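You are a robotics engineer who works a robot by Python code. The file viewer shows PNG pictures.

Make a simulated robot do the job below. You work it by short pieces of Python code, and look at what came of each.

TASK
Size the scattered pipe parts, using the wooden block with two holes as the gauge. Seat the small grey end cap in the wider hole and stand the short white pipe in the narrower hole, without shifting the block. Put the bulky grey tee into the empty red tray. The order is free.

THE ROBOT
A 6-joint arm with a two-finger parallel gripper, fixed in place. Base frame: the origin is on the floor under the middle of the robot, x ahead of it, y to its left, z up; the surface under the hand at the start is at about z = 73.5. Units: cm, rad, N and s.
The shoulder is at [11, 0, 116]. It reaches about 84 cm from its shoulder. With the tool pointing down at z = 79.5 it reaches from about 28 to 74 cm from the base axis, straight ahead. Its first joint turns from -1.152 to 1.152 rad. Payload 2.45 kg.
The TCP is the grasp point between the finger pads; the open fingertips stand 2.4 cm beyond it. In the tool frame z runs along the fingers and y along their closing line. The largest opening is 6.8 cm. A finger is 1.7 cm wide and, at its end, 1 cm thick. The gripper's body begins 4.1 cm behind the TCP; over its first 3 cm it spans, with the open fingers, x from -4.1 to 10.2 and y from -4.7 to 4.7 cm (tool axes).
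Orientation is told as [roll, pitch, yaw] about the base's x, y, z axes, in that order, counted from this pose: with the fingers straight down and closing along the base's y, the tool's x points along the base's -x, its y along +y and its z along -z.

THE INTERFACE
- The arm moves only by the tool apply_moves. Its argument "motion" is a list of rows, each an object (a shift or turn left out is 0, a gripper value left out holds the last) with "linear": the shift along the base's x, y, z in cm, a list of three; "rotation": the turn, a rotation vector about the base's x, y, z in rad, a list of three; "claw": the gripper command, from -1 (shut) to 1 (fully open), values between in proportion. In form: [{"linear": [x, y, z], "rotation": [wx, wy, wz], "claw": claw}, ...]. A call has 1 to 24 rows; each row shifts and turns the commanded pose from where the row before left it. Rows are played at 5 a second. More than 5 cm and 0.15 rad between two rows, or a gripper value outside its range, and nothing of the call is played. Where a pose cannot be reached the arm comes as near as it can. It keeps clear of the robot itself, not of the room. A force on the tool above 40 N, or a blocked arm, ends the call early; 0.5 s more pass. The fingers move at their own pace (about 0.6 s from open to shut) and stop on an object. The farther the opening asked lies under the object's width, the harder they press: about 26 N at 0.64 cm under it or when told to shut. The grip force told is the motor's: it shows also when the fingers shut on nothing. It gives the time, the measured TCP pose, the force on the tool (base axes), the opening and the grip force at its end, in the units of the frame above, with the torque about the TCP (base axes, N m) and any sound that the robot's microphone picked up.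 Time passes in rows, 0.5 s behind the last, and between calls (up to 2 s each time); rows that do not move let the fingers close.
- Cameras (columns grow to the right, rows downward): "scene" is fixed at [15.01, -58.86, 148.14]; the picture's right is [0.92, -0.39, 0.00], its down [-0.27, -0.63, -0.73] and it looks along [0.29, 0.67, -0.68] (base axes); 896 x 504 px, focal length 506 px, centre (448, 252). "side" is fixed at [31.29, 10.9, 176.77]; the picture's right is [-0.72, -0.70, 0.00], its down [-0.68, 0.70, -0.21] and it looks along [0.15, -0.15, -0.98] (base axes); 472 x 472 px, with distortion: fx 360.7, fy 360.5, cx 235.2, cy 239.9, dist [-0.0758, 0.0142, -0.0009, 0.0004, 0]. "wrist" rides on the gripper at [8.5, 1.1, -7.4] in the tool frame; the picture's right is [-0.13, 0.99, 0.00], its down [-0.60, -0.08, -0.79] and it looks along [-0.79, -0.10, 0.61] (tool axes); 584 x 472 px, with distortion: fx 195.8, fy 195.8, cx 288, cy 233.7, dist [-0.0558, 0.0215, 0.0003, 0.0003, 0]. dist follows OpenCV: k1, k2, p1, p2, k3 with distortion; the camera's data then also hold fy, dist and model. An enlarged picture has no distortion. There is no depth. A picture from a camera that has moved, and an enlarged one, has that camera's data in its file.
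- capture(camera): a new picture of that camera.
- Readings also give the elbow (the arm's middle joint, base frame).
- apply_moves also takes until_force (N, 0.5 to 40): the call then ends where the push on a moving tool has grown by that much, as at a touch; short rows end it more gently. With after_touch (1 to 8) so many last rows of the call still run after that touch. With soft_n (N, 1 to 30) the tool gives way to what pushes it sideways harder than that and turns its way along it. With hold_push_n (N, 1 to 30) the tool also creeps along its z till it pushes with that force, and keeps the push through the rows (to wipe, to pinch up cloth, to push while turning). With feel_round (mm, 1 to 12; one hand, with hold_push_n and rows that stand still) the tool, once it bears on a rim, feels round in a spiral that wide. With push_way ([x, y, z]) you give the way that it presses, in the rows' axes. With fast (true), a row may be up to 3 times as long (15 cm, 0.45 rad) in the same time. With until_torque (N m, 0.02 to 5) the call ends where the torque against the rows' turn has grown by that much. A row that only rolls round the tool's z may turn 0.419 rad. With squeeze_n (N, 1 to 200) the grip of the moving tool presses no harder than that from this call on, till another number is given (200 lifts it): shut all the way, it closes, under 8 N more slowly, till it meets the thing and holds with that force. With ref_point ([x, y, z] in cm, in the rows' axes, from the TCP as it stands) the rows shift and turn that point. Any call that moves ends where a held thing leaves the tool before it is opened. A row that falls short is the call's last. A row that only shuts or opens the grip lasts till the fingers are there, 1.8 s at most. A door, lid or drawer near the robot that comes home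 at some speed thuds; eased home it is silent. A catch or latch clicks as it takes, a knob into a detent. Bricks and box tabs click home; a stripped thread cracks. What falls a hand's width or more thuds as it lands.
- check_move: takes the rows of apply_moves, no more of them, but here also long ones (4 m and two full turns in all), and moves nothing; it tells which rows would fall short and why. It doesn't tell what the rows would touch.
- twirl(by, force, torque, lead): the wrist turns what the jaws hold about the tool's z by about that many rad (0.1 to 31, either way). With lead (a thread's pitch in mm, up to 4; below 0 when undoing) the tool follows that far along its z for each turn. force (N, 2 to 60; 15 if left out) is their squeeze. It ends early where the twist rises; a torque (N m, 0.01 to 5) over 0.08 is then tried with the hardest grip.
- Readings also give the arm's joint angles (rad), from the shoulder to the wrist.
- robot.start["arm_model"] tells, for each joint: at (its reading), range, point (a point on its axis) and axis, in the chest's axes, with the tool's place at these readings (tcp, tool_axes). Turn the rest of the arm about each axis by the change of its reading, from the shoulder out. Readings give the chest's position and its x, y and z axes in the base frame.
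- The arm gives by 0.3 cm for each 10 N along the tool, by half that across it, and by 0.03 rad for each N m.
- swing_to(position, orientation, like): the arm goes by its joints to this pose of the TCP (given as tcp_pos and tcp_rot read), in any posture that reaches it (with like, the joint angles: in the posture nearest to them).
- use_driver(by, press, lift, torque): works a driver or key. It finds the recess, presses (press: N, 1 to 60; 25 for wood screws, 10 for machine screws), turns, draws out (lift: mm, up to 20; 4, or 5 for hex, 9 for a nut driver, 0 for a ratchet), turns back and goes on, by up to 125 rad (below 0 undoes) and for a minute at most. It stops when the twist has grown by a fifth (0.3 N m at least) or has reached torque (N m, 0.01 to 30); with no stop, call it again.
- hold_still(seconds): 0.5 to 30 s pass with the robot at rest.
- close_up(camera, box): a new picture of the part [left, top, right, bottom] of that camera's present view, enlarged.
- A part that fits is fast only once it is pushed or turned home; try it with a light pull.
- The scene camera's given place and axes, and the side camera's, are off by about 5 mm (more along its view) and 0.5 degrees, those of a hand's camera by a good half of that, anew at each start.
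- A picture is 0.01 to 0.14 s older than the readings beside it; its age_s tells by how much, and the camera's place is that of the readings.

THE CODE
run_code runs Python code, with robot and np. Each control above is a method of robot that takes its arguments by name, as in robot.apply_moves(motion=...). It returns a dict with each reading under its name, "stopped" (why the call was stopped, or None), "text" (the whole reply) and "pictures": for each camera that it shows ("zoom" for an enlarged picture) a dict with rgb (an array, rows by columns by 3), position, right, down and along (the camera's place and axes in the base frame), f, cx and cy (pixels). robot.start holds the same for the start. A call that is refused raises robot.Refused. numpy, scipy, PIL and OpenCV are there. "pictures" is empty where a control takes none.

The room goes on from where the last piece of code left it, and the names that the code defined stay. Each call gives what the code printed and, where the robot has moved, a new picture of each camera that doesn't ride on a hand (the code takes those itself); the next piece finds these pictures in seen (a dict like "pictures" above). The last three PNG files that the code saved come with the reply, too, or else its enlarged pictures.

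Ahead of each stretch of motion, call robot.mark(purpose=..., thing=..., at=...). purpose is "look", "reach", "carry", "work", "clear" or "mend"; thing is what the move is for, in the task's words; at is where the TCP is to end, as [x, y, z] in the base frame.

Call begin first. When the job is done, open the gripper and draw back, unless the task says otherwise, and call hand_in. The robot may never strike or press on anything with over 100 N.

Request:
begin()

```text
The code runs in /workdir/runs/start0.
t: 0.0
tcp_pos: [36.28, 17.08, 105.37]
tcp_rot: [0.0, -0.002, 0.001]
force: [-0.7, 0.0, 0.0]
ft_torque: [0.01, 0.02, 0.0]
gripper_width: 6.81
gripper_force: 0.0
joint angles: [-0.592, 0.098, 0.0, 2.332, 0.0, 0.712, 0.592]
elbow: [16.09, 3.4, 146.9]
chest position: [10.91, 0.01, 116.01]
chest axes: [[1.0, 0.0, 0.0], [0.0, 1.0, 0.0], [0.0, 0.0, 1.0]]
at 0 s; pictures: scene, side
```

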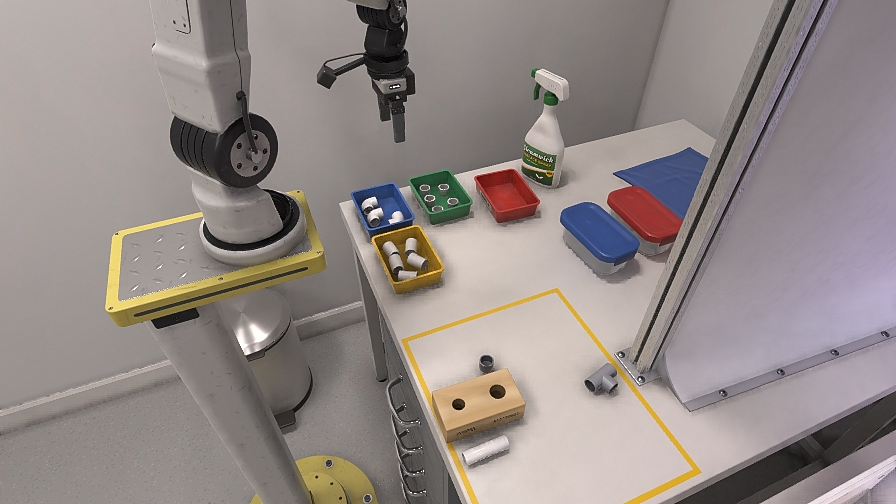

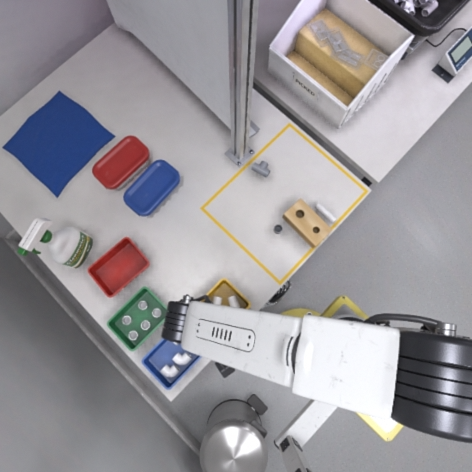

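```python
import json, pprint
s=robot.start
print(s.keys())
print(s['arm_model'])
for k,p in s['pictures'].items():
    print(k,{a:b for a,b in p.items() if a!='rgb'})
from PIL import Image
def save(p,n): Image.fromarray(p['rgb']).save(n)
r=robot.close_up(camera='scene',box=[410,340,560,480]); z1=r['pictures']['zoom']; print(r['text']); print({a:b for a,b in z1.items() if a!='rgb'}, z1['rgb'].shape)
r=robot.close_up(camera='side',box=[265,182,345,262]); z2=r['pictures']['zoom']; print({a:b for a,b in z2.items() if a!='rgb'}, z2['rgb'].shape)
r=robot.close_up(camera='scene',box=[550,330,700,420]); z3=r['pictures']['zoom']
save(z1,'a.png');save(z2,'b.png');save(z3,'c.png')
```

```text
dict_keys(['stopped', 'text', 't', 'tcp_pos', 'tcp_rot', 'force', 'ft_torque', 'gripper_width', 'gripper_force', 'joint angles', 'elbow', 'chest position', 'chest axes', 'pictures', 'arm_model'])
{'at': [-0.59132, 0.09791, 0.0, 2.33141, 0.0, 0.71227, 0.59132], 'range': [[-1.11701, 1.11701], [-0.31416, 2.70526], [0.0, 0.0], [0.03491, 2.56563], [-2.86234, 2.86234], [-2.00713, 2.00713], [-3.00197, 3.00197]], 'point': [[0.0, 0.0, -11.8], [0.0, 0.0, 0.0], [0.77, 0.52, 9.46], [4.94, 3.32, 31.25], [12.7, 8.53, 24.81], [25.36, 17.03, 7.15], [25.36, 17.03, 0.55]], 'axis': [[0.0, 0.0, -1.0], [-0.5575, 0.8302, 0.0], [0.0, 0.0, 0.0], [-0.5575, 0.8302, 0.0], [0.5427, 0.3644, -0.7568], [-0.5575, 0.8301, 0.0], [0.0001, 0.0, -1.0]], 'slides': [False, False, False, False, False, False, False], 'tcp': [25.36, 17.03, -10.55], 'tool_axes': [[-1.0, -0.0001, -0.0001], [-0.0001, 1.0, 0.0], [0.0001, 0.0, -1.0]]}
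scene {'position': array([ 15.01, -58.86, 148.14]), 'right': array([ 0.92 , -0.392,  0.   ]), 'down': array([-0.2682, -0.6294, -0.7294]), 'along': array([ 0.2859,  0.671 , -0.6841]), 'f': 505.8, 'cx': 448.0, 'cy': 252.0, 'age_s': 0.023}
wrist {'position': array([ 27.84,  18.25, 112.97]), 'right': array([0.1288, 0.9916, 0.    ]), 'down': array([ 0.6039, -0.0785,  0.7932]), 'along': array([ 0.7866, -0.1022, -0.6089]), 'f': 195.8, 'cx': 288.0, 'cy': 233.7, 'fy': 195.8, 'dist': array([-0.0558,  0.0215,  0.0003,  0.0003,  0.    ]), 'model': 'radial', 'age_s': 0.017}
side {'position': array([ 31.29,  10.9 , 176.77]), 'right': array([-0.7169, -0.6972,  0.    ]), 'down': array([-0.6811,  0.7004, -0.2136]), 'along': array([ 0.1489, -0.1531, -0.9769]), 'f': 360.7, 'cx': 235.2, 'cy': 239.9, 'fy': 360.5, 'dist': array([-0.0758,  0.0142, -0.0009,  0.0004,  0.    ]), 'model': 'radial', 'age_s': 0.033}
3.60 times; it has an f, cx and cy of its own
{'position': array([ 15.01, -58.86, 148.14]), 'right': array([ 0.92 , -0.392,  0.   ]), 'down': array([-0.2682, -0.6294, -0.7294]), 'along': array([ 0.2859,  0.671 , -0.6841]), 'f': 1821.0, 'cx': 314.8, 'cy': -316.8, 'age_s': 0.023} (504, 896, 3)
{'position': array([ 31.29,  10.9 , 176.77]), 'right': array([-0.7169, -0.6972,  0.    ]), 'down': array([-0.6811,  0.7004, -0.2136]), 'along': array([ 0.1489, -0.1531, -0.9769]), 'f': 2104.0, 'cx': -174.1, 'cy': 341.1, 'age_s': 0.033} (472, 472, 3)
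at 0 s; pictures: a.png, b.png, c.png
```

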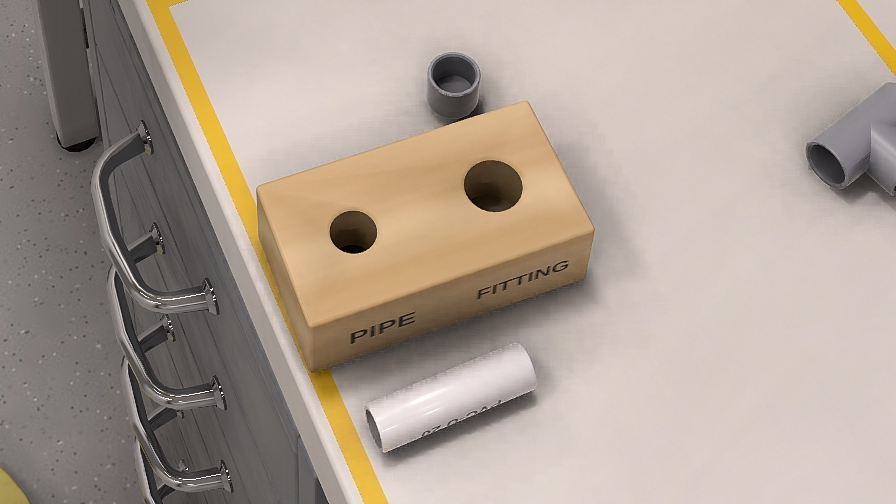

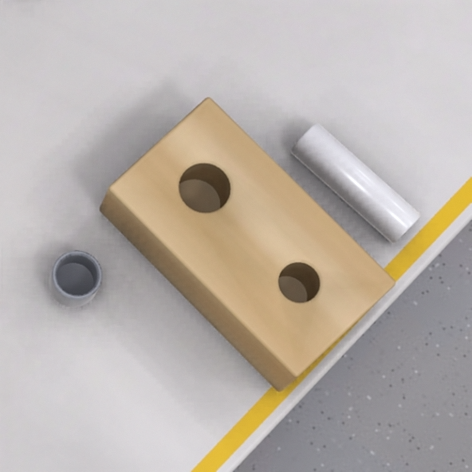

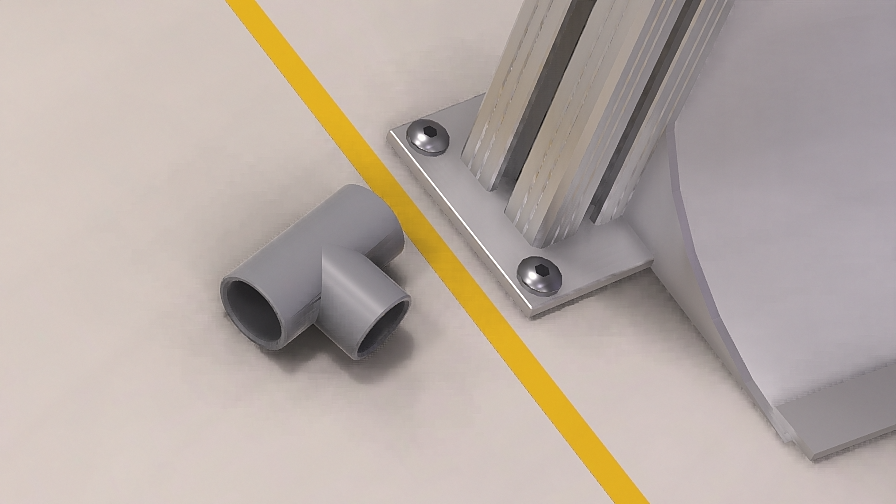

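```python
import cv2
def ray(p,u,v):
    if 'dist' in p:
        K=np.array([[p['f'],0,p['cx']],[0,p.get('fy',p['f']),p['cy']],[0,0,1]])
        x,y=cv2.undistortPointsIter(np.array([[[u,v]]],float),K,np.array(p['dist']),None,None,(3,100,1e-10))[0,0]
    else:
        x=(u-p['cx'])/p['f']; y=(v-p['cy'])/p['f']
    d=np.array(p['along'])+x*np.array(p['right'])+y*np.array(p['down'])
    return np.array(p['position'],float),d/np.linalg.norm(d)
def onz(p,u,v,z):
    o,d=ray(p,u,v); return o+d*(z-o[2])/d[2]
def tri(*obs):
    A=np.zeros((3,3));b=np.zeros(3);R=[]
    for p,u,v in obs:
        o,d=ray(p,u,v);M=np.eye(3)-np.outer(d,d);A+=M;b+=M@o;R.append((o,M))
    X=np.linalg.solve(A,b)
    return X.round(2),[round(float(np.linalg.norm(M@(X-o))),2) for o,M in R]
def proj(p,X):
    X=np.atleast_2d(np.array(X,float))-p['position']
    z=X@p['along'];x=X@p['right']/z;y=X@p['down']/z
    if 'dist' in p:
        k1,k2,p1,p2,k3=p['dist'];r2=x*x+y*y;k=1+k1*r2+k2*r2**2+k3*r2**3
        x,y=x*k+2*p1*x*y+p2*(r2+2*x*x),y*k+p1*(r2+2*y*y)+2*p2*x*y
    return np.stack([p['cx']+p['f']*x,p['cy']+p.get('fy',p['f'])*y],1)
for n,a,b in [('wide',(493,186),(204.5,188)),('narrow',(353,232),(298.5,282.5)),('captop',(454,73),(76,274)),('c1',(528,100),(109,190)),('c2',(595,229),(208,96)),('c3',(310,327),(395,282)),('c4',(257,187),(296,377)),('pipeL',(376,429),(406,227)),('pipeR',(526,366),(304,138))]:
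    print(n,tri((z1,*a),(z2,*b)))
z4=robot.close_up(camera='side',box=[215,125,295,205])['pictures']['zoom']
z5=robot.close_up(camera='side',box=[80,228,160,308])['pictures']['zoom']
w0=robot.capture(camera='wrist')['pictures']['wrist']
save(z4,'a.png');save(z5,'b.png');save(w0,'c.png')
```

```text
wide (array([ 38.54, -22.8 ,  78.62]), [0.17, 0.17])
narrow (array([ 32.12, -22.43,  78.6 ]), [0.15, 0.15])
captop (array([ 40.25, -15.79,  76.72]), [0.16, 0.16])
c1 (array([ 41.88, -19.53,  78.64]), [0.26, 0.26])
c2 (array([ 41.54, -26.37,  78.72]), [0.16, 0.16])
c3 (array([ 28.8 , -25.66,  78.63]), [0.13, 0.13])
c4 (array([ 29.16, -18.86,  78.63]), [0.17, 0.17])
pipeL (array([ 30.17, -29.31,  75.6 ]), [0.12, 0.12])
pipeR (array([ 36.95, -29.29,  75.57]), [0.19, 0.19])
at 0 s; pictures: a.png, b.png, c.png
```

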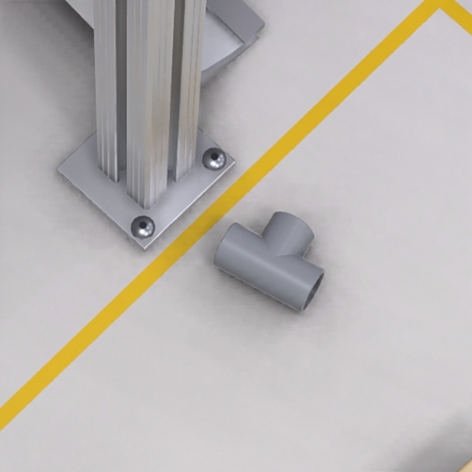

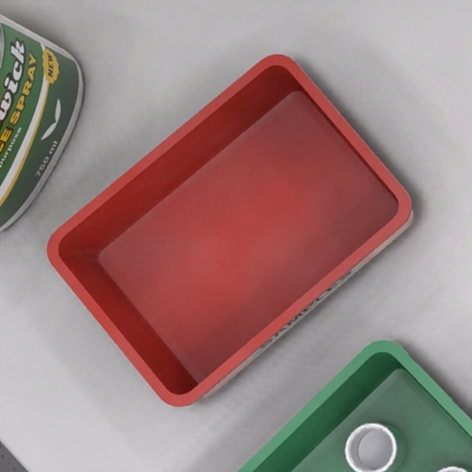

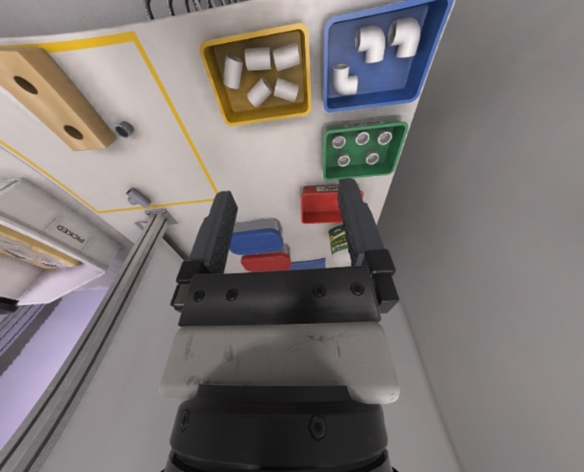

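```python
g1=robot.close_up(camera='scene',box=[300,30,440,150])['pictures']['zoom']
g2=robot.close_up(camera='wrist',box=[140,160,420,420])['pictures']['zoom']
g3=robot.close_up(camera='wrist',box=[0,20,180,230])['pictures']['zoom']
save(g1,'a.png');save(g2,'b.png');save(g3,'c.png')
for g in (g1,g2,g3): print({a:b for a,b in g.items() if a!='rgb'}, g['rgb'].shape)
sc0=s['pictures']['scene'];sd0=s['pictures']['side']
for n,a,b in [('t1',(404,341),(281,284)),('t2',(557,290),(203,208)),('t3',(698,471),(290,124))]:
    print(n,tri((sc0,*a),(sd0,*b)))
```

```text
{'position': array([ 15.01, -58.86, 148.14]), 'right': array([ 0.92 , -0.392,  0.   ]), 'down': array([-0.2682, -0.6294, -0.7294]), 'along': array([ 0.2859,  0.671 , -0.6841]), 'f': 2124.4, 'cx': 775.6, 'cy': 932.4, 'age_s': 0.023} (504, 896, 3)
{'position': array([ 27.84,  18.25, 112.97]), 'right': array([0.1288, 0.9916, 0.    ]), 'down': array([ 0.6039, -0.0785,  0.7932]), 'along': array([ 0.7866, -0.1022, -0.6089]), 'f': 345.7, 'cx': 306.7, 'cy': 134.3, 'age_s': 0.017} (475, 584, 3)
{'position': array([ 27.84,  18.25, 112.97]), 'right': array([0.1288, 0.9916, 0.    ]), 'down': array([ 0.6039, -0.0785,  0.7932]), 'along': array([ 0.7866, -0.1022, -0.6089]), 'f': 426.9, 'cx': 663.5, 'cy': 483.0, 'age_s': 0.017} (475, 584, 3)
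t1 (array([29.  , -5.05, 74.7 ]), [0.36, 0.36])
t2 (array([60.61, -5.45, 75.  ]), [0.3, 0.3])
t3 (array([ 60.58, -43.83,  74.93]), [0.14, 0.14])
at 0 s; pictures: a.png, b.png, c.png
```

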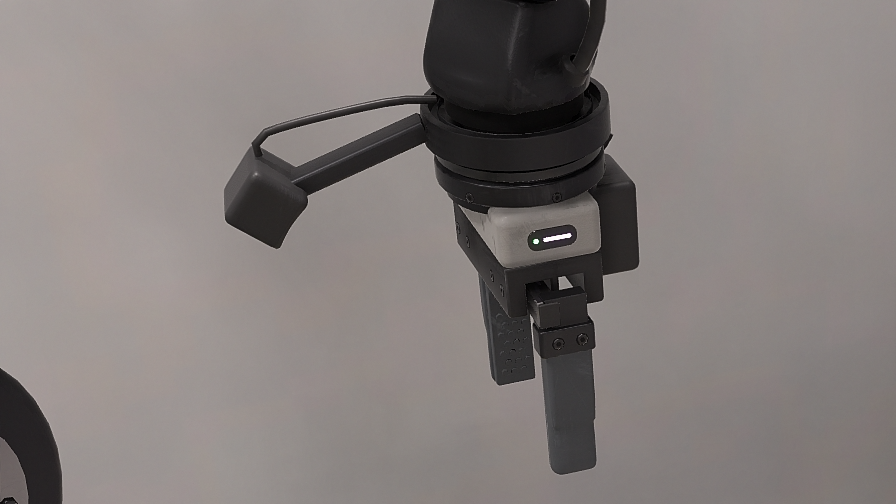

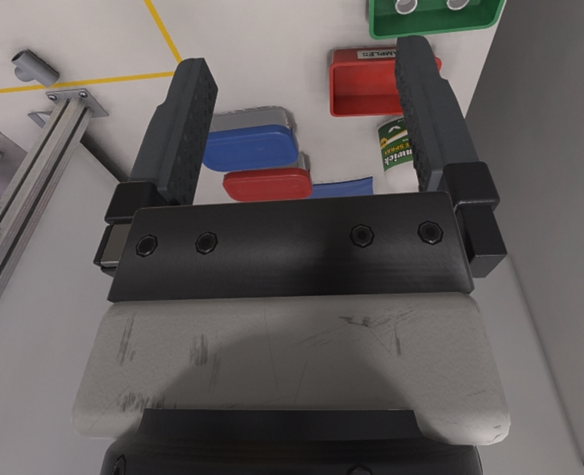

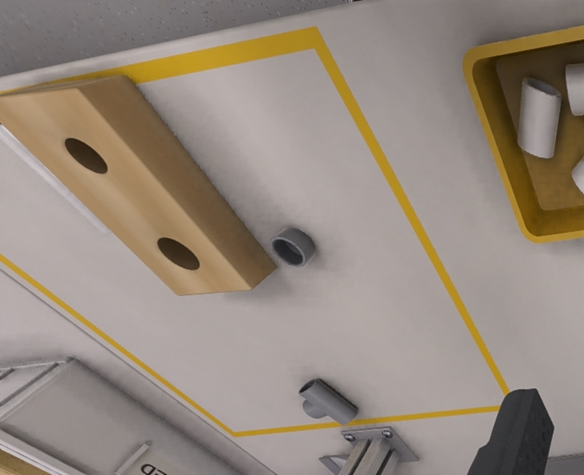

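```python
from scipy.spatial.transform import Rotation as Rot
R0=np.diag([-1.,1,-1])
def Rtool(rpy): return Rot.from_euler('xyz',rpy).as_matrix()@R0
T0=np.array(s['tcp_pos']);Rs=Rtool(s['tcp_rot'])
def totool(X): return (Rs.T@(X-T0)).round(2)
print('cam in tool',totool(w0['position']), (Rs.T@np.stack([w0['right'],w0['down'],w0['along']],1)).T.round(4))
for n,a,b in [('rail corner',(510,317),(134,208)),('screw1',(502,288),(146,245)),('screw2',(493,275),(205,243)),('rail top',(504,268),(108,301)),('tipL out',(551,474),(180,61)),('tipR in',(498,386),(397,38)),('holder',(543,357),(117,184))]:
    X,e=tri((g1,*a),(g2,*b));print(n,totool(X),e)
for n,a,b,c in [('wide',(493,186),(204.5,188),(178,253.5)),('narrow',(353,232),(298.5,282.5),(86,156)),('captop',(454,73),(76,274),(289,251)),('c1',(528,100),(109,190),(250,290)),('c2',(595,229),(208,96),(178,295)),('c4',(257,187),(296,377),(75,83))]:
    print(n,tri((z1,*a),(z2,*b),(g3,*c)),tri((z1,*a),(g3,*c)),tri((z2,*b),(g3,*c)))
h1=robot.close_up(camera='scene',box=[403,352,552,436])['pictures']['zoom']
h2=robot.close_up(camera='scene',box=[410,400,559,484])['pictures']['zoom']
h3=robot.close_up(camera='scene',box=[432,152,581,236])['pictures']['zoom']
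save(h1,'a.png');save(h2,'b.png');save(h3,'c.png')
```

```text
cam in tool [ 8.42  1.18 -7.62] [[-1.298e-01  9.915e-01  3.000e-04]
 [-6.054e-01 -7.910e-02 -7.920e-01]
 [-7.853e-01 -1.030e-01  6.105e-01]]
rail corner [ 1.52 -3.54 -4.47] [0.41, 0.41]
screw1 [ 1.54 -2.99 -5.36] [0.41, 0.41]
screw2 [ 1.48 -1.74 -5.33] [0.39, 0.39]
rail top [ 1.49 -3.51 -6.4 ] [0.39, 0.39]
tipL out [ 0.68 -4.35  1.85] [0.26, 0.26]
tipR in [0.47 3.33 1.99] [0.34, 0.34]
holder [ 0.76 -4.83 -3.31] [0.39, 0.39]
wide (array([ 38.67, -22.63,  77.8 ]), [0.34, 0.44, 0.35]) (array([ 38.82, -22.36,  77.64]), [0.21, 0.21]) (array([ 38.69, -23.32,  76.78]), [0.18, 0.18])
narrow (array([ 32.21, -22.25,  77.8 ]), [0.3, 0.44, 0.33]) (array([ 32.35, -21.97,  77.65]), [0.16, 0.16]) (array([ 32.15, -23.  ,  76.73]), [0.16, 0.16])
captop (array([ 40.38, -15.53,  75.79]), [0.38, 0.49, 0.42]) (array([ 40.52, -15.21,  75.62]), [0.26, 0.26]) (array([ 40.48, -16.29,  74.4 ]), [0.19, 0.19])
c1 (array([ 42.01, -19.36,  77.96]), [0.38, 0.42, 0.3]) (array([ 42.22, -19.16,  77.82]), [0.23, 0.23]) (array([ 41.99, -19.78,  77.23]), [0.23, 0.23])
c2 (array([ 41.71, -26.22,  77.81]), [0.36, 0.48, 0.38]) (array([ 41.88, -25.93,  77.63]), [0.22, 0.22]) (array([ 41.78, -26.99,  76.76]), [0.21, 0.21])
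c4 (array([ 29.14, -18.63,  77.77]), [0.39, 0.46, 0.42]) (array([ 29.25, -18.31,  77.62]), [0.28, 0.28]) (array([ 28.98, -19.49,  76.41]), [0.03, 0.03])
at 0 s; pictures: a.png, b.png, c.png
```

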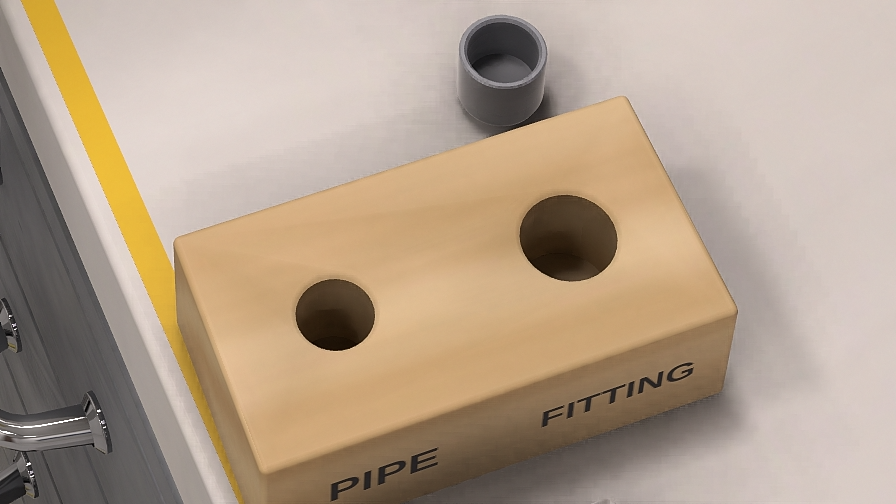

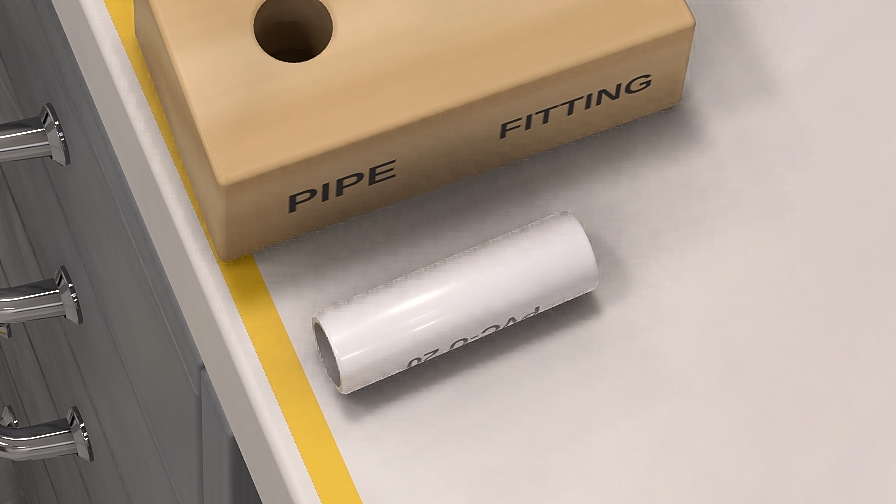

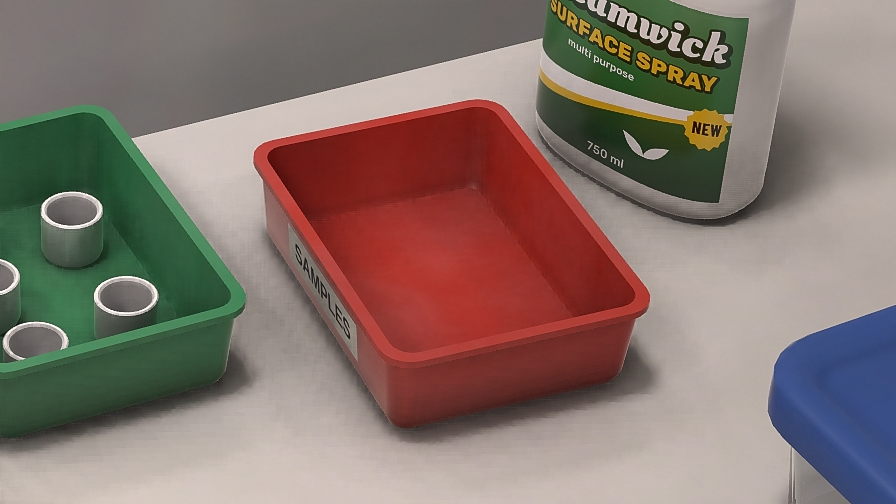

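```python
def zoom_at(cam,p,X,half):
    u,v=proj(p,X)[0];H,W=p['rgb'].shape[:2]
    hw=half*W/H if W>H else half
    u=np.clip(u,hw,W-hw);v=np.clip(v,half,H-half)
    return robot.close_up(camera=cam,box=[int(u-hw),int(v-half),int(u+hw),int(v+half)])['pictures']['zoom']
LM={'t1':(29.3,-5.2,73.9),'t2':(60.5,-5.4,73.9),'t3':(60.3,-43.5,73.9),'green':(45.5,28,76)}
Z={}
def crop(p,X,n=220):
    u,v=proj(p,X)[0];H,W=p['rgb'].shape[:2]
    l=int(np.clip(u-n,0,W-2*n));t=int(np.clip(v-n,0,H-2*n))
    q=dict(p);q['rgb']=p['rgb'][t:t+2*n,l:l+2*n];q['cx']=p['cx']-l;q['cy']=p['cy']-t
    return q
for cam,p,half,fn in [('scene',sc0,42,'a.png'),('side',sd0,39,'b.png'),('wrist',w0,45,'c.png')]:
    ims=[]
    for k,X in LM.items():
        Z[cam,k]=crop(zoom_at(cam,p,X,half),X);ims.append(Z[cam,k]['rgb'])
    Image.fromarray(np.vstack([np.hstack(ims[:2]),np.hstack(ims[2:])])).save(fn)
```

```text
at 0 s; pictures: a.png, b.png, c.png
```

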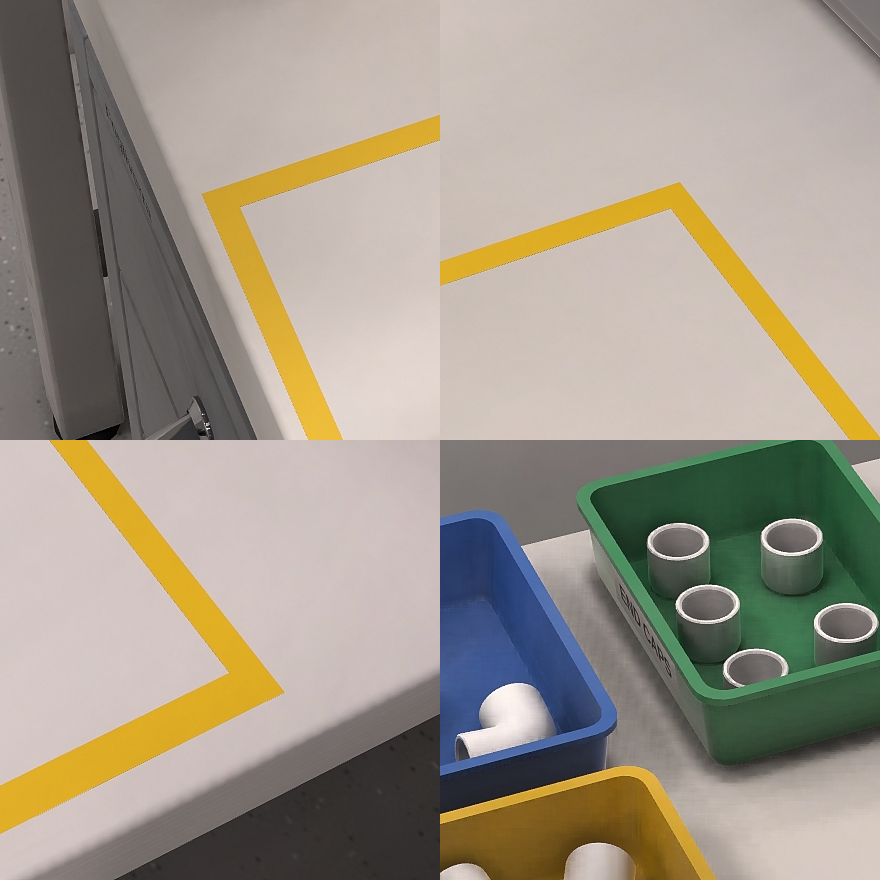

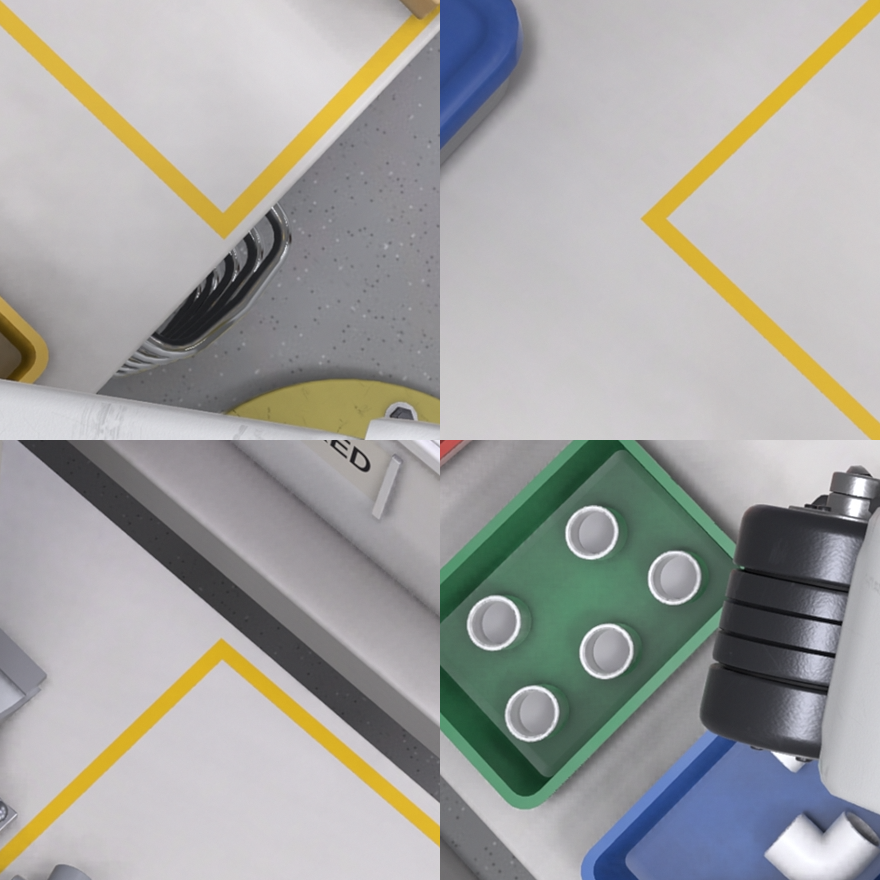

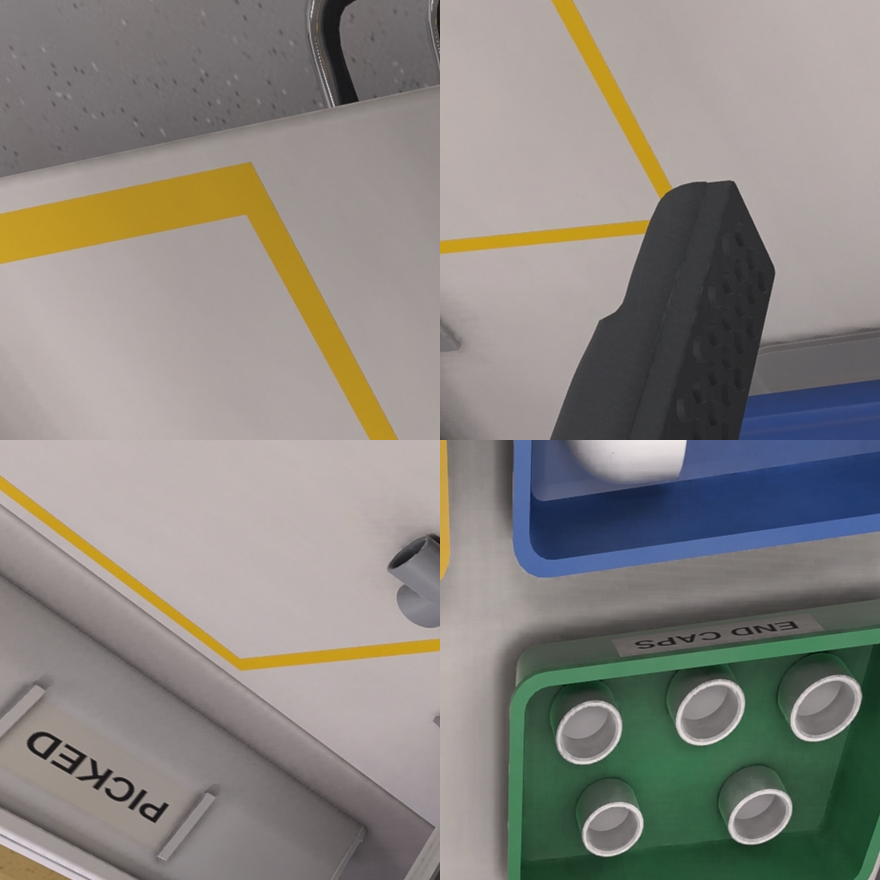

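```python
from scipy.optimize import least_squares
OBS=[] # (name, cam, poseid, pic, u, v, sigma_px)
def add(n,cam,p,u,v,sig=1.0,pid=0): OBS.append((n,cam,pid,{k:x for k,x in p.items() if k!='rgb'},u,v,sig))
def addm(n,key,cam,u,v): add(n,cam,Z[cam,key],u%440,v%440)
for n,key,a,b,c in [('t1o','t1',(202,194),(224,238),(251,162)),('t1i','t1',(240,207),(224,213),(247,214)),('t2o','t2',(680,182),(641,219),None),('t2i','t2',(671,209),(666,218),None),('t3o','t3',(285,692),(221,638),(240,671)),('t3i','t3',(229,674),(222,659),(242,658)),
  ('w1','green',(678,541),(532,713),(826,707)),('w2','green',(708,603),(606,651),(710,711)),('w3','green',(756,667),(674,577),(589,732)),('w4','green',(791,537),(494,622),(760,815)),('w5','green',(845,622),(592,532),(612,828))]:
    addm(n,key,'scene',*a);addm(n,key,'side',*b)
    if c: addm(n,key,'wrist',*c)
for n,a,b,c in [('wide',(568,238),(204.5,188),(178,253.5)),('narrow',(335,314.5),(298.5,282.5),(86,156)),('captop',(503,51),(76,274),(289,251))]:
    add(n,'scene',h1,*a);add(n,'side',z2,*b);add(n,'wrist',g3,*c)
for n,a,b in [('s1',(430,131),(142,227)),('s2',(542,270),(214,157))]:
    add(n,'scene',z3,*a);add(n,'side',z4,*b)
for n,a,b in [('g1',(510,317),(134,208)),('g2',(502,288),(146,245)),('g3',(493,275),(205,243)),('g4',(467,243),(361,236)),('g5',(459,230),(430,233))]:
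    add(n,'scene',g1,*a,sig=2);add(n,'wrist',g2,*b,sig=2)
def corr(p,c):
    # c: 6 values in the camera's own axes
    M=np.stack([p['right'],p['down'],p['along']],1)
    U,_,Vt=np.linalg.svd(M);M=U@Vt
    M2=M@Rot.from_rotvec(c[3:]).as_matrix()
    q=dict(p);q['position']=p['position']+M@c[:3];q['right'],q['down'],q['along']=M2.T
    return q
CI={'scene':0,'side':1,'wrist':2}
def BA(extra=None,verbose=True):
    global CAL,PT,PN
    names=sorted({o[0] for o in OBS});pids=sorted({o[2] for o in OBS if o[1]=='wrist'})
    X0=[tri(*[(o[3],o[4],o[5]) for o in OBS if o[0]==n])[0] for n in names]
    npz=len(pids)
    def unpack(x): return x[:18].reshape(3,6),dict(zip(pids,x[18:18+6*npz].reshape(-1,6))),dict(zip(names,x[18+6*npz:].reshape(-1,3)))
    def res(x):
        C,N,P=unpack(x);r=[]
        for n,cam,pid,p,u,v,sig in OBS:
            c=C[CI[cam]]+(N[pid] if cam=='wrist' else 0)
            r+=list((proj(corr(p,c),P[n])[0]-[u,v])/sig)
        r+=list(C[0]/[.35,.35,.6,.006,.006,.006]);r+=list(C[1]/[.35,.35,.6,.006,.006,.006]);r+=list(C[2]/[.2,.2,.3,.004,.004,.004])
        for k in pids: r+=list(N[k]/[.05,.05,.05,.001,.001,.001])
        tz=[P[k][2] for k in P if k[0]=='t' and k[1].isdigit()]
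        r+=[(z-np.mean(tz))/.02 for z in tz]; r+=[(np.mean(tz)-73.5)/.3]
        # the rail's screws are symmetric about the TCP
        r+=[((P['g2'][1]+P['g5'][1])/2-17.06)/.05,((P['g3'][1]+P['g4'][1])/2-17.06)/.05,(P['g2'][0]-P['g5'][0])/.02,(P['g2'][2]-P['g5'][2])/.02]
        if extra: r+=extra(P)
        return np.array(r)
    sol=least_squares(res,np.r_[np.zeros(18+6*npz),np.ravel(X0)],x_scale='jac',loss='soft_l1',f_scale=2)
    CAL,PN,PT=unpack(sol.x)
    sd=np.sqrt(np.diag(np.linalg.inv(sol.jac.T@sol.jac)));SD=unpack(sd)
    if verbose:
        print(CAL.round(4));print({k:v.round(3) for k,v in PN.items()})
        for k in PT: print(k,PT[k].round(2),SD[2][k].round(2))
        e=sol.fun[:2*len(OBS)].reshape(-1,2);print('rms',np.sqrt((e**2).mean()),[(o[0],o[1],o[2],x.round(1)) for o,x in zip(OBS,e) if np.abs(x).max()>2])
np.set_printoptions(suppress=True,linewidth=160)
BA()
def cal(p,cam,pid=None): return corr(p,CAL[CI[cam]]+(PN[pid] if pid is not None else 0))
```

```text
[[-0.0316  0.1875  0.3556 -0.0027 -0.0045 -0.0016]
 [-0.046   0.1729 -0.2198 -0.0026 -0.0052 -0.001 ]
 [ 0.1778  0.0825 -0.0723  0.0022 -0.0019 -0.0002]]
{0: array([ 0.01 ,  0.005, -0.002,  0.   , -0.   , -0.   ])}
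captop [ 40.28 -15.31  75.47] [0.24 0.17 0.23]
g1 [ 34.51  13.62 109.64] [0.22 0.07 0.18]
g2 [ 34.48  14.2  110.53] [0.22 0.06 0.18]
g3 [ 34.51  15.46 110.53] [0.23 0.05 0.18]
g4 [ 34.46  18.63 110.53] [0.23 0.05 0.18]
g5 [ 34.48  19.93 110.53] [0.22 0.06 0.18]
narrow [ 32.09 -22.06  77.52] [0.23 0.2  0.22]
s1 [ 63.01 -22.45  74.3 ] [0.29 0.22 0.24]
s2 [ 62.99 -27.89  74.36] [0.29 0.24 0.24]
t1i [29.57 -4.92 73.44] [0.23 0.13 0.23]
t1o [28.69 -4.04 73.44] [0.23 0.13 0.23]
t2i [60.61 -4.98 73.44] [0.28 0.16 0.23]
t2o [61.5  -4.07 73.44] [0.28 0.16 0.23]
t3i [ 60.58 -43.    73.43] [0.3  0.3  0.23]
t3o [ 61.48 -43.9   73.45] [0.3  0.31 0.23]
w1 [48.13 34.62 75.75] [0.28 0.15 0.28]
w2 [47.73 30.31 75.77] [0.27 0.13 0.27]
w3 [47.92 25.79 75.83] [0.27 0.11 0.26]
w4 [52.42 33.1  75.75] [0.29 0.14 0.27]
w5 [52.18 27.07 75.82] [0.28 0.12 0.26]
wide [ 38.57 -22.41  77.52] [0.24 0.2  0.22]
rms 0.4182954649950612 []
at 0 s; pictures: none, as the robot has not moved
```

```python
from scipy.ndimage import map_coordinates, gaussian_filter
def circ(c,r,n=(0,0,1),N=72):
    n=np.array(n,float);n/=np.linalg.norm(n)
    a=np.cross(n,[0,1,0]) if abs(n[1])<.9 else np.cross(n,[1,0,0]);a/=np.linalg.norm(a);b=np.cross(n,a)
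    t=np.linspace(0,2*np.pi,N,endpoint=False)
    return np.array(c)+r*(np.outer(np.cos(t),a)+np.outer(np.sin(t),b))
def edges(p,c,r,n=(0,0,1),w=6,sign=1):
    g=gaussian_filter(p['rgb'].astype(float).mean(2),.8)
    P=proj(p,circ(c,r,n));T=np.roll(P,-1,0)-np.roll(P,1,0);Nn=np.stack([T[:,1],-T[:,0]],1);Nn/=np.linalg.norm(Nn,axis=1)[:,None]
    if ((P-P.mean(0))*Nn).sum()<0:Nn=-Nn
    t=np.arange(-w,w+.01,.1);E=[]
    for a,b in zip(P,Nn):
        q=a+np.outer(t,b);v=map_coordinates(g,[q[:,1],q[:,0]],order=3,mode='nearest');d=sign*np.gradient(v) if sign else np.abs(np.gradient(v))
        E.append(q[np.argmax(d)])
    return np.array(E)
def fitcirc(p,c,r,w=6,sign=1):
    c=np.array(c,float)
    for it in range(2):
        E=edges(p,c,r,w=w if it==0 else 3,sign=sign);Q=np.array([onz(p,u,v,c[2]) for u,v in E])
        so=least_squares(lambda x:np.linalg.norm(Q[:,:2]-x[:2],axis=1)-x[2],[c[0],c[1],r],loss='cauchy',f_scale=.02)
        c[:2]=so.x[:2];r=so.x[2]
    return c.round(3),round(r,3),round(float(np.median(np.abs(so.fun))),3)
def draw(p,polys,fn=None,col=(0,255,0)):
    im=np.ascontiguousarray(p['rgb']).copy()
    for P in polys:
        cv2.polylines(im,[np.round(proj(p,P)*16).astype(np.int32)],True,col,1,cv2.LINE_AA,4)
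    if fn: Image.fromarray(im).save(fn)
    return im
H1=cal(h1,'scene');H2=cal(h2,'scene');H3=cal(h3,'scene');Z2=cal(z2,'side');Z3=cal(z3,'scene');Z4=cal(z4,'side');Z5=cal(z5,'side')
for p in (H1,Z2):
    print('wide',fitcirc(p,PT['wide'],1.3),'narrow',fitcirc(p,PT['narrow'],1.06),'cap in',fitcirc(p,PT['captop'],1.0,w=3))
print('cap outer',np.linalg.norm(onz(H1,459,51,75.47)-onz(H1,547,51,75.47)))
print('pipe ends',tri((H2,327,356),(Z2,406,227)),tri((H2,582,250),(Z2,305,138)))
print('tee run near',tri((Z3,252,313),(Z4,314,290)),'branch',onz(Z3,384,326,74.75),onz(Z4,294,222,74.75),'run far',onz(Z4,226,243,74.75),onz(Z3,376,217,74.75))
print('tray',[tri((H3,*a),(Z5,*b)) for a,b in [((257,146),(180,406)),((499,102),(47,250)),((648,305),(279,54)),((393,365),(413,215))]])
print('block',[onz(H1,*a,77.5).round(2) for a in [(174,238),(626,95),(738,311),(263,475)]])
pa=np.array([30.2,-29.05,74.45]);pb=np.array([37.1,-29.05,74.45])
M=[circ(pa,1,pb-pa),circ(pb,1,pb-pa),circ(PT['captop'],1.25),circ(PT['captop']-[0,0,2.02],1.25),circ(PT['wide']-[0,0,3],1.3),circ(PT['narrow']-[0,0,3],1.06)]
draw(H2,M,'a.png');draw(Z2,M,'b.png');draw(H1,M,'c.png');
```

```text
wide (array([ 38.586, -22.394,  77.524]), np.float64(1.272), 0.002) narrow (array([ 32.09 , -22.052,  77.515]), np.float64(1.013), 0.003) cap in (array([ 40.243, -15.331,  75.472]), np.float64(1.024), 0.005)
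wide (array([ 38.607, -22.396,  77.524]), np.float64(1.272), 0.0) narrow (array([ 32.113, -22.058,  77.515]), np.float64(1.012), 0.004) cap in (array([ 40.285, -15.35 ,  75.472]), np.float64(1.071), 0.005)
cap outer 2.488208526229907
pipe ends (array([ 30.1 , -28.97,  74.42]), [0.08, 0.08]) (array([ 36.98, -28.97,  74.44]), [0.06, 0.06])
tee run near (array([ 53.97, -25.95,  74.79]), [0.02, 0.02]) branch [ 57.27655276 -27.79425603  74.75      ] [ 57.33059088 -28.00091727  74.75      ] run far [ 59.06236842 -24.6818383   74.75      ] [ 59.31750172 -24.61019932  74.75      ]
tray [(array([59.87, 31.8 , 77.62]), [0.06, 0.06]), (array([70.47, 31.4 , 77.11]), [0.23, 0.23]), (array([69.32, 17.01, 77.33]), [0.02, 0.02]), (array([58.85, 17.82, 77.08]), [0.11, 0.11])]
block [array([ 29.11, -18.4 ,  77.5 ]), array([ 42.02, -19.1 ,  77.5 ]), array([ 41.63, -25.98,  77.5 ]), array([ 28.72, -25.35,  77.5 ])]
at 0 s; pictures: a.png, b.png, c.png
```

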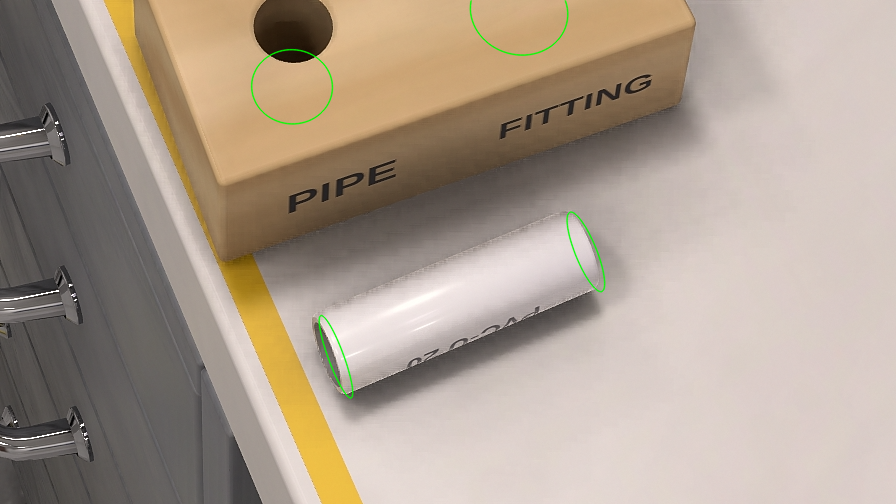

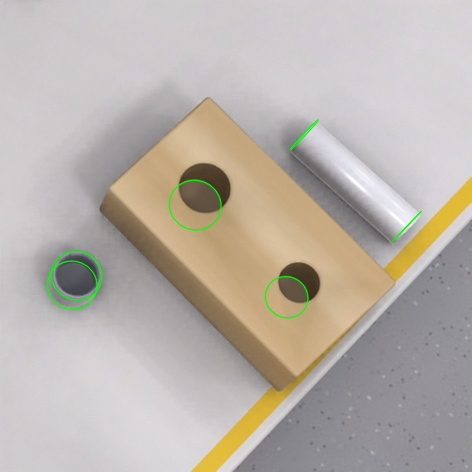

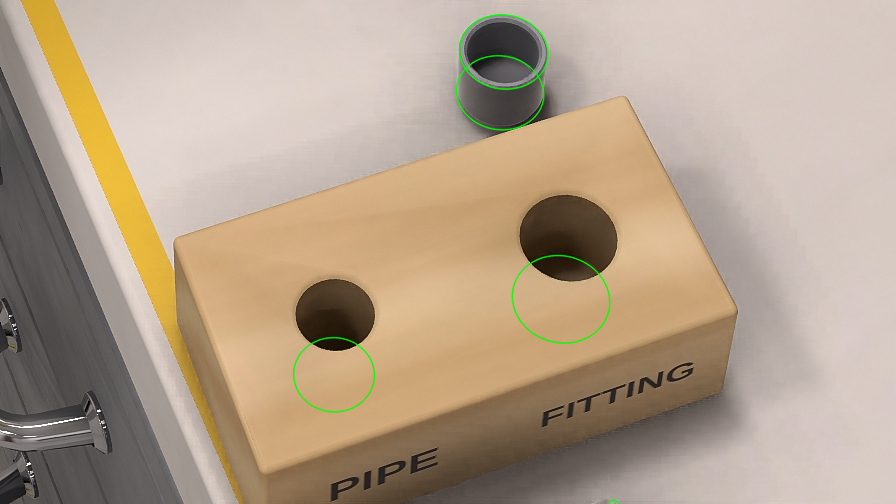

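```python
from scipy.spatial.transform import Slerp
CP=np.array([36.27,17.05,105.42]);CR=Rot.identity()   # commanded pose (rotation counted from the straight-down pose)
def claw(w): return float(np.clip(w/3.4-1,-1,1))
def longrows(poses):
    rows=[];p,r=CP,CR
    for P,Rr in poses:
        rows.append({'linear':list(map(float,np.array(P)-p)),'rotation':list(map(float,(Rr*r.inv()).as_rotvec()))});p,r=np.array(P,float),Rr
    return rows
Ry=lambda d:Rot.from_euler('y',d,degrees=True);Rz=lambda d:Rot.from_euler('z',d,degrees=True);Rx=lambda d:Rot.from_euler('x',d,degrees=True)
I=Rot.identity()
Rg=Ry(35);print('tool z at pipe grasp',Rg.apply([0,0,-1]))
G=np.array([35.8,-28.97,74.45]);Pg=G-1.96*Rg.apply([0,0,-1])
for yaw in (-60,-70,-80,-90):
    Ri=Rz(yaw)*Ry(-90)*Rg;Pi=np.array([32.1,-22.05,80.3])-1.96*Ri.apply([0,0,-1])
    poses=[([40.27,-15.33,82],I),([40.27,-15.33,77],I),([38.6,-22.4,82],I),([38.6,-22.4,80],I),(Pg+[0,0,6],Rg),(Pg,Rg),(Pg+[0,0,8],Rg),(Pi+[0,0,5],Ri),(Pi,Ri),(Pi+[0,0,6],Ri),([56.7,-26,83],Rz(14)),([56.7,-26,76.2],Rz(14)),([55,-24,86],Rz(14)),([64,24,86],Rz(0)),([64,24,76.4],Rz(0))]
    print(yaw,Pi.round(1),(Pi-17.7*Ri.apply([0,0,-1])).round(1),robot.check_move(motion=longrows(poses))['text'])
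print('platform',[onz(cal(sc0,'scene'),*a,100).round(1) for a in [(325,253),(302,192),(108,312)]])
print('bottle',tri((cal(sc0,'scene'),552,80),(cal(sd0,'side'),33,235)),onz(cal(sc0,'scene'),541,178,73.5))
print('post',onz(Z3,463,160,74.1),onz(Z3,540,247,74.1))
```

```text
tool z at pipe grasp [-0.57357644  0.         -0.81915204]
-60 [ 31.3 -20.7  81.4] [24.  -8.1 91.6] would fall short: row 8, 9, 10, 11, 12, 13, 14, 15 (row 8: joint 4, 6 at its end (1 is at the shoulder); short by 2.2 cm and 0.384 rad; another posture of the arm reaches the last pose)
-70 [ 31.6 -20.5  81.4] [26.6 -6.9 91.6] would fall short: row 8, 9, 10, 11, 12, 13 (row 8: joint 6 at its end (1 is at the shoulder); short by 2.3 cm and 0.419 rad; another posture of the arm reaches the last pose)
-80 [ 31.8 -20.5  81.4] [29.3 -6.2 91.6] would fall short: row 8, 9, 10, 11 (row 8: joint 6 at its end (1 is at the shoulder); short by 2.3 cm and 0.419 rad; another posture of the arm reaches the last pose)
-90 [ 32.1 -20.4  81.4] [32.1 -5.9 91.6] would fall short: row 8, 9, 10, 11 (row 8: joint 6 at its end (1 is at the shoulder); short by 2.0 cm and 0.401 rad; another posture of the arm reaches the last pose)
platform [array([ 18.9,  -5.6, 100. ]), array([ 18.8,   9.7, 100. ]), array([ -7.9,  -5.7, 100. ])]
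bottle (array([77.1 , 30.62, 99.07]), [0.15, 0.15]) [77.72161909 29.89767582 73.5       ]
post [ 63.44145277 -23.6390068   74.1       ] [ 63.62254929 -27.10829627  74.1       ]
at 0 s; pictures: scene, side
```

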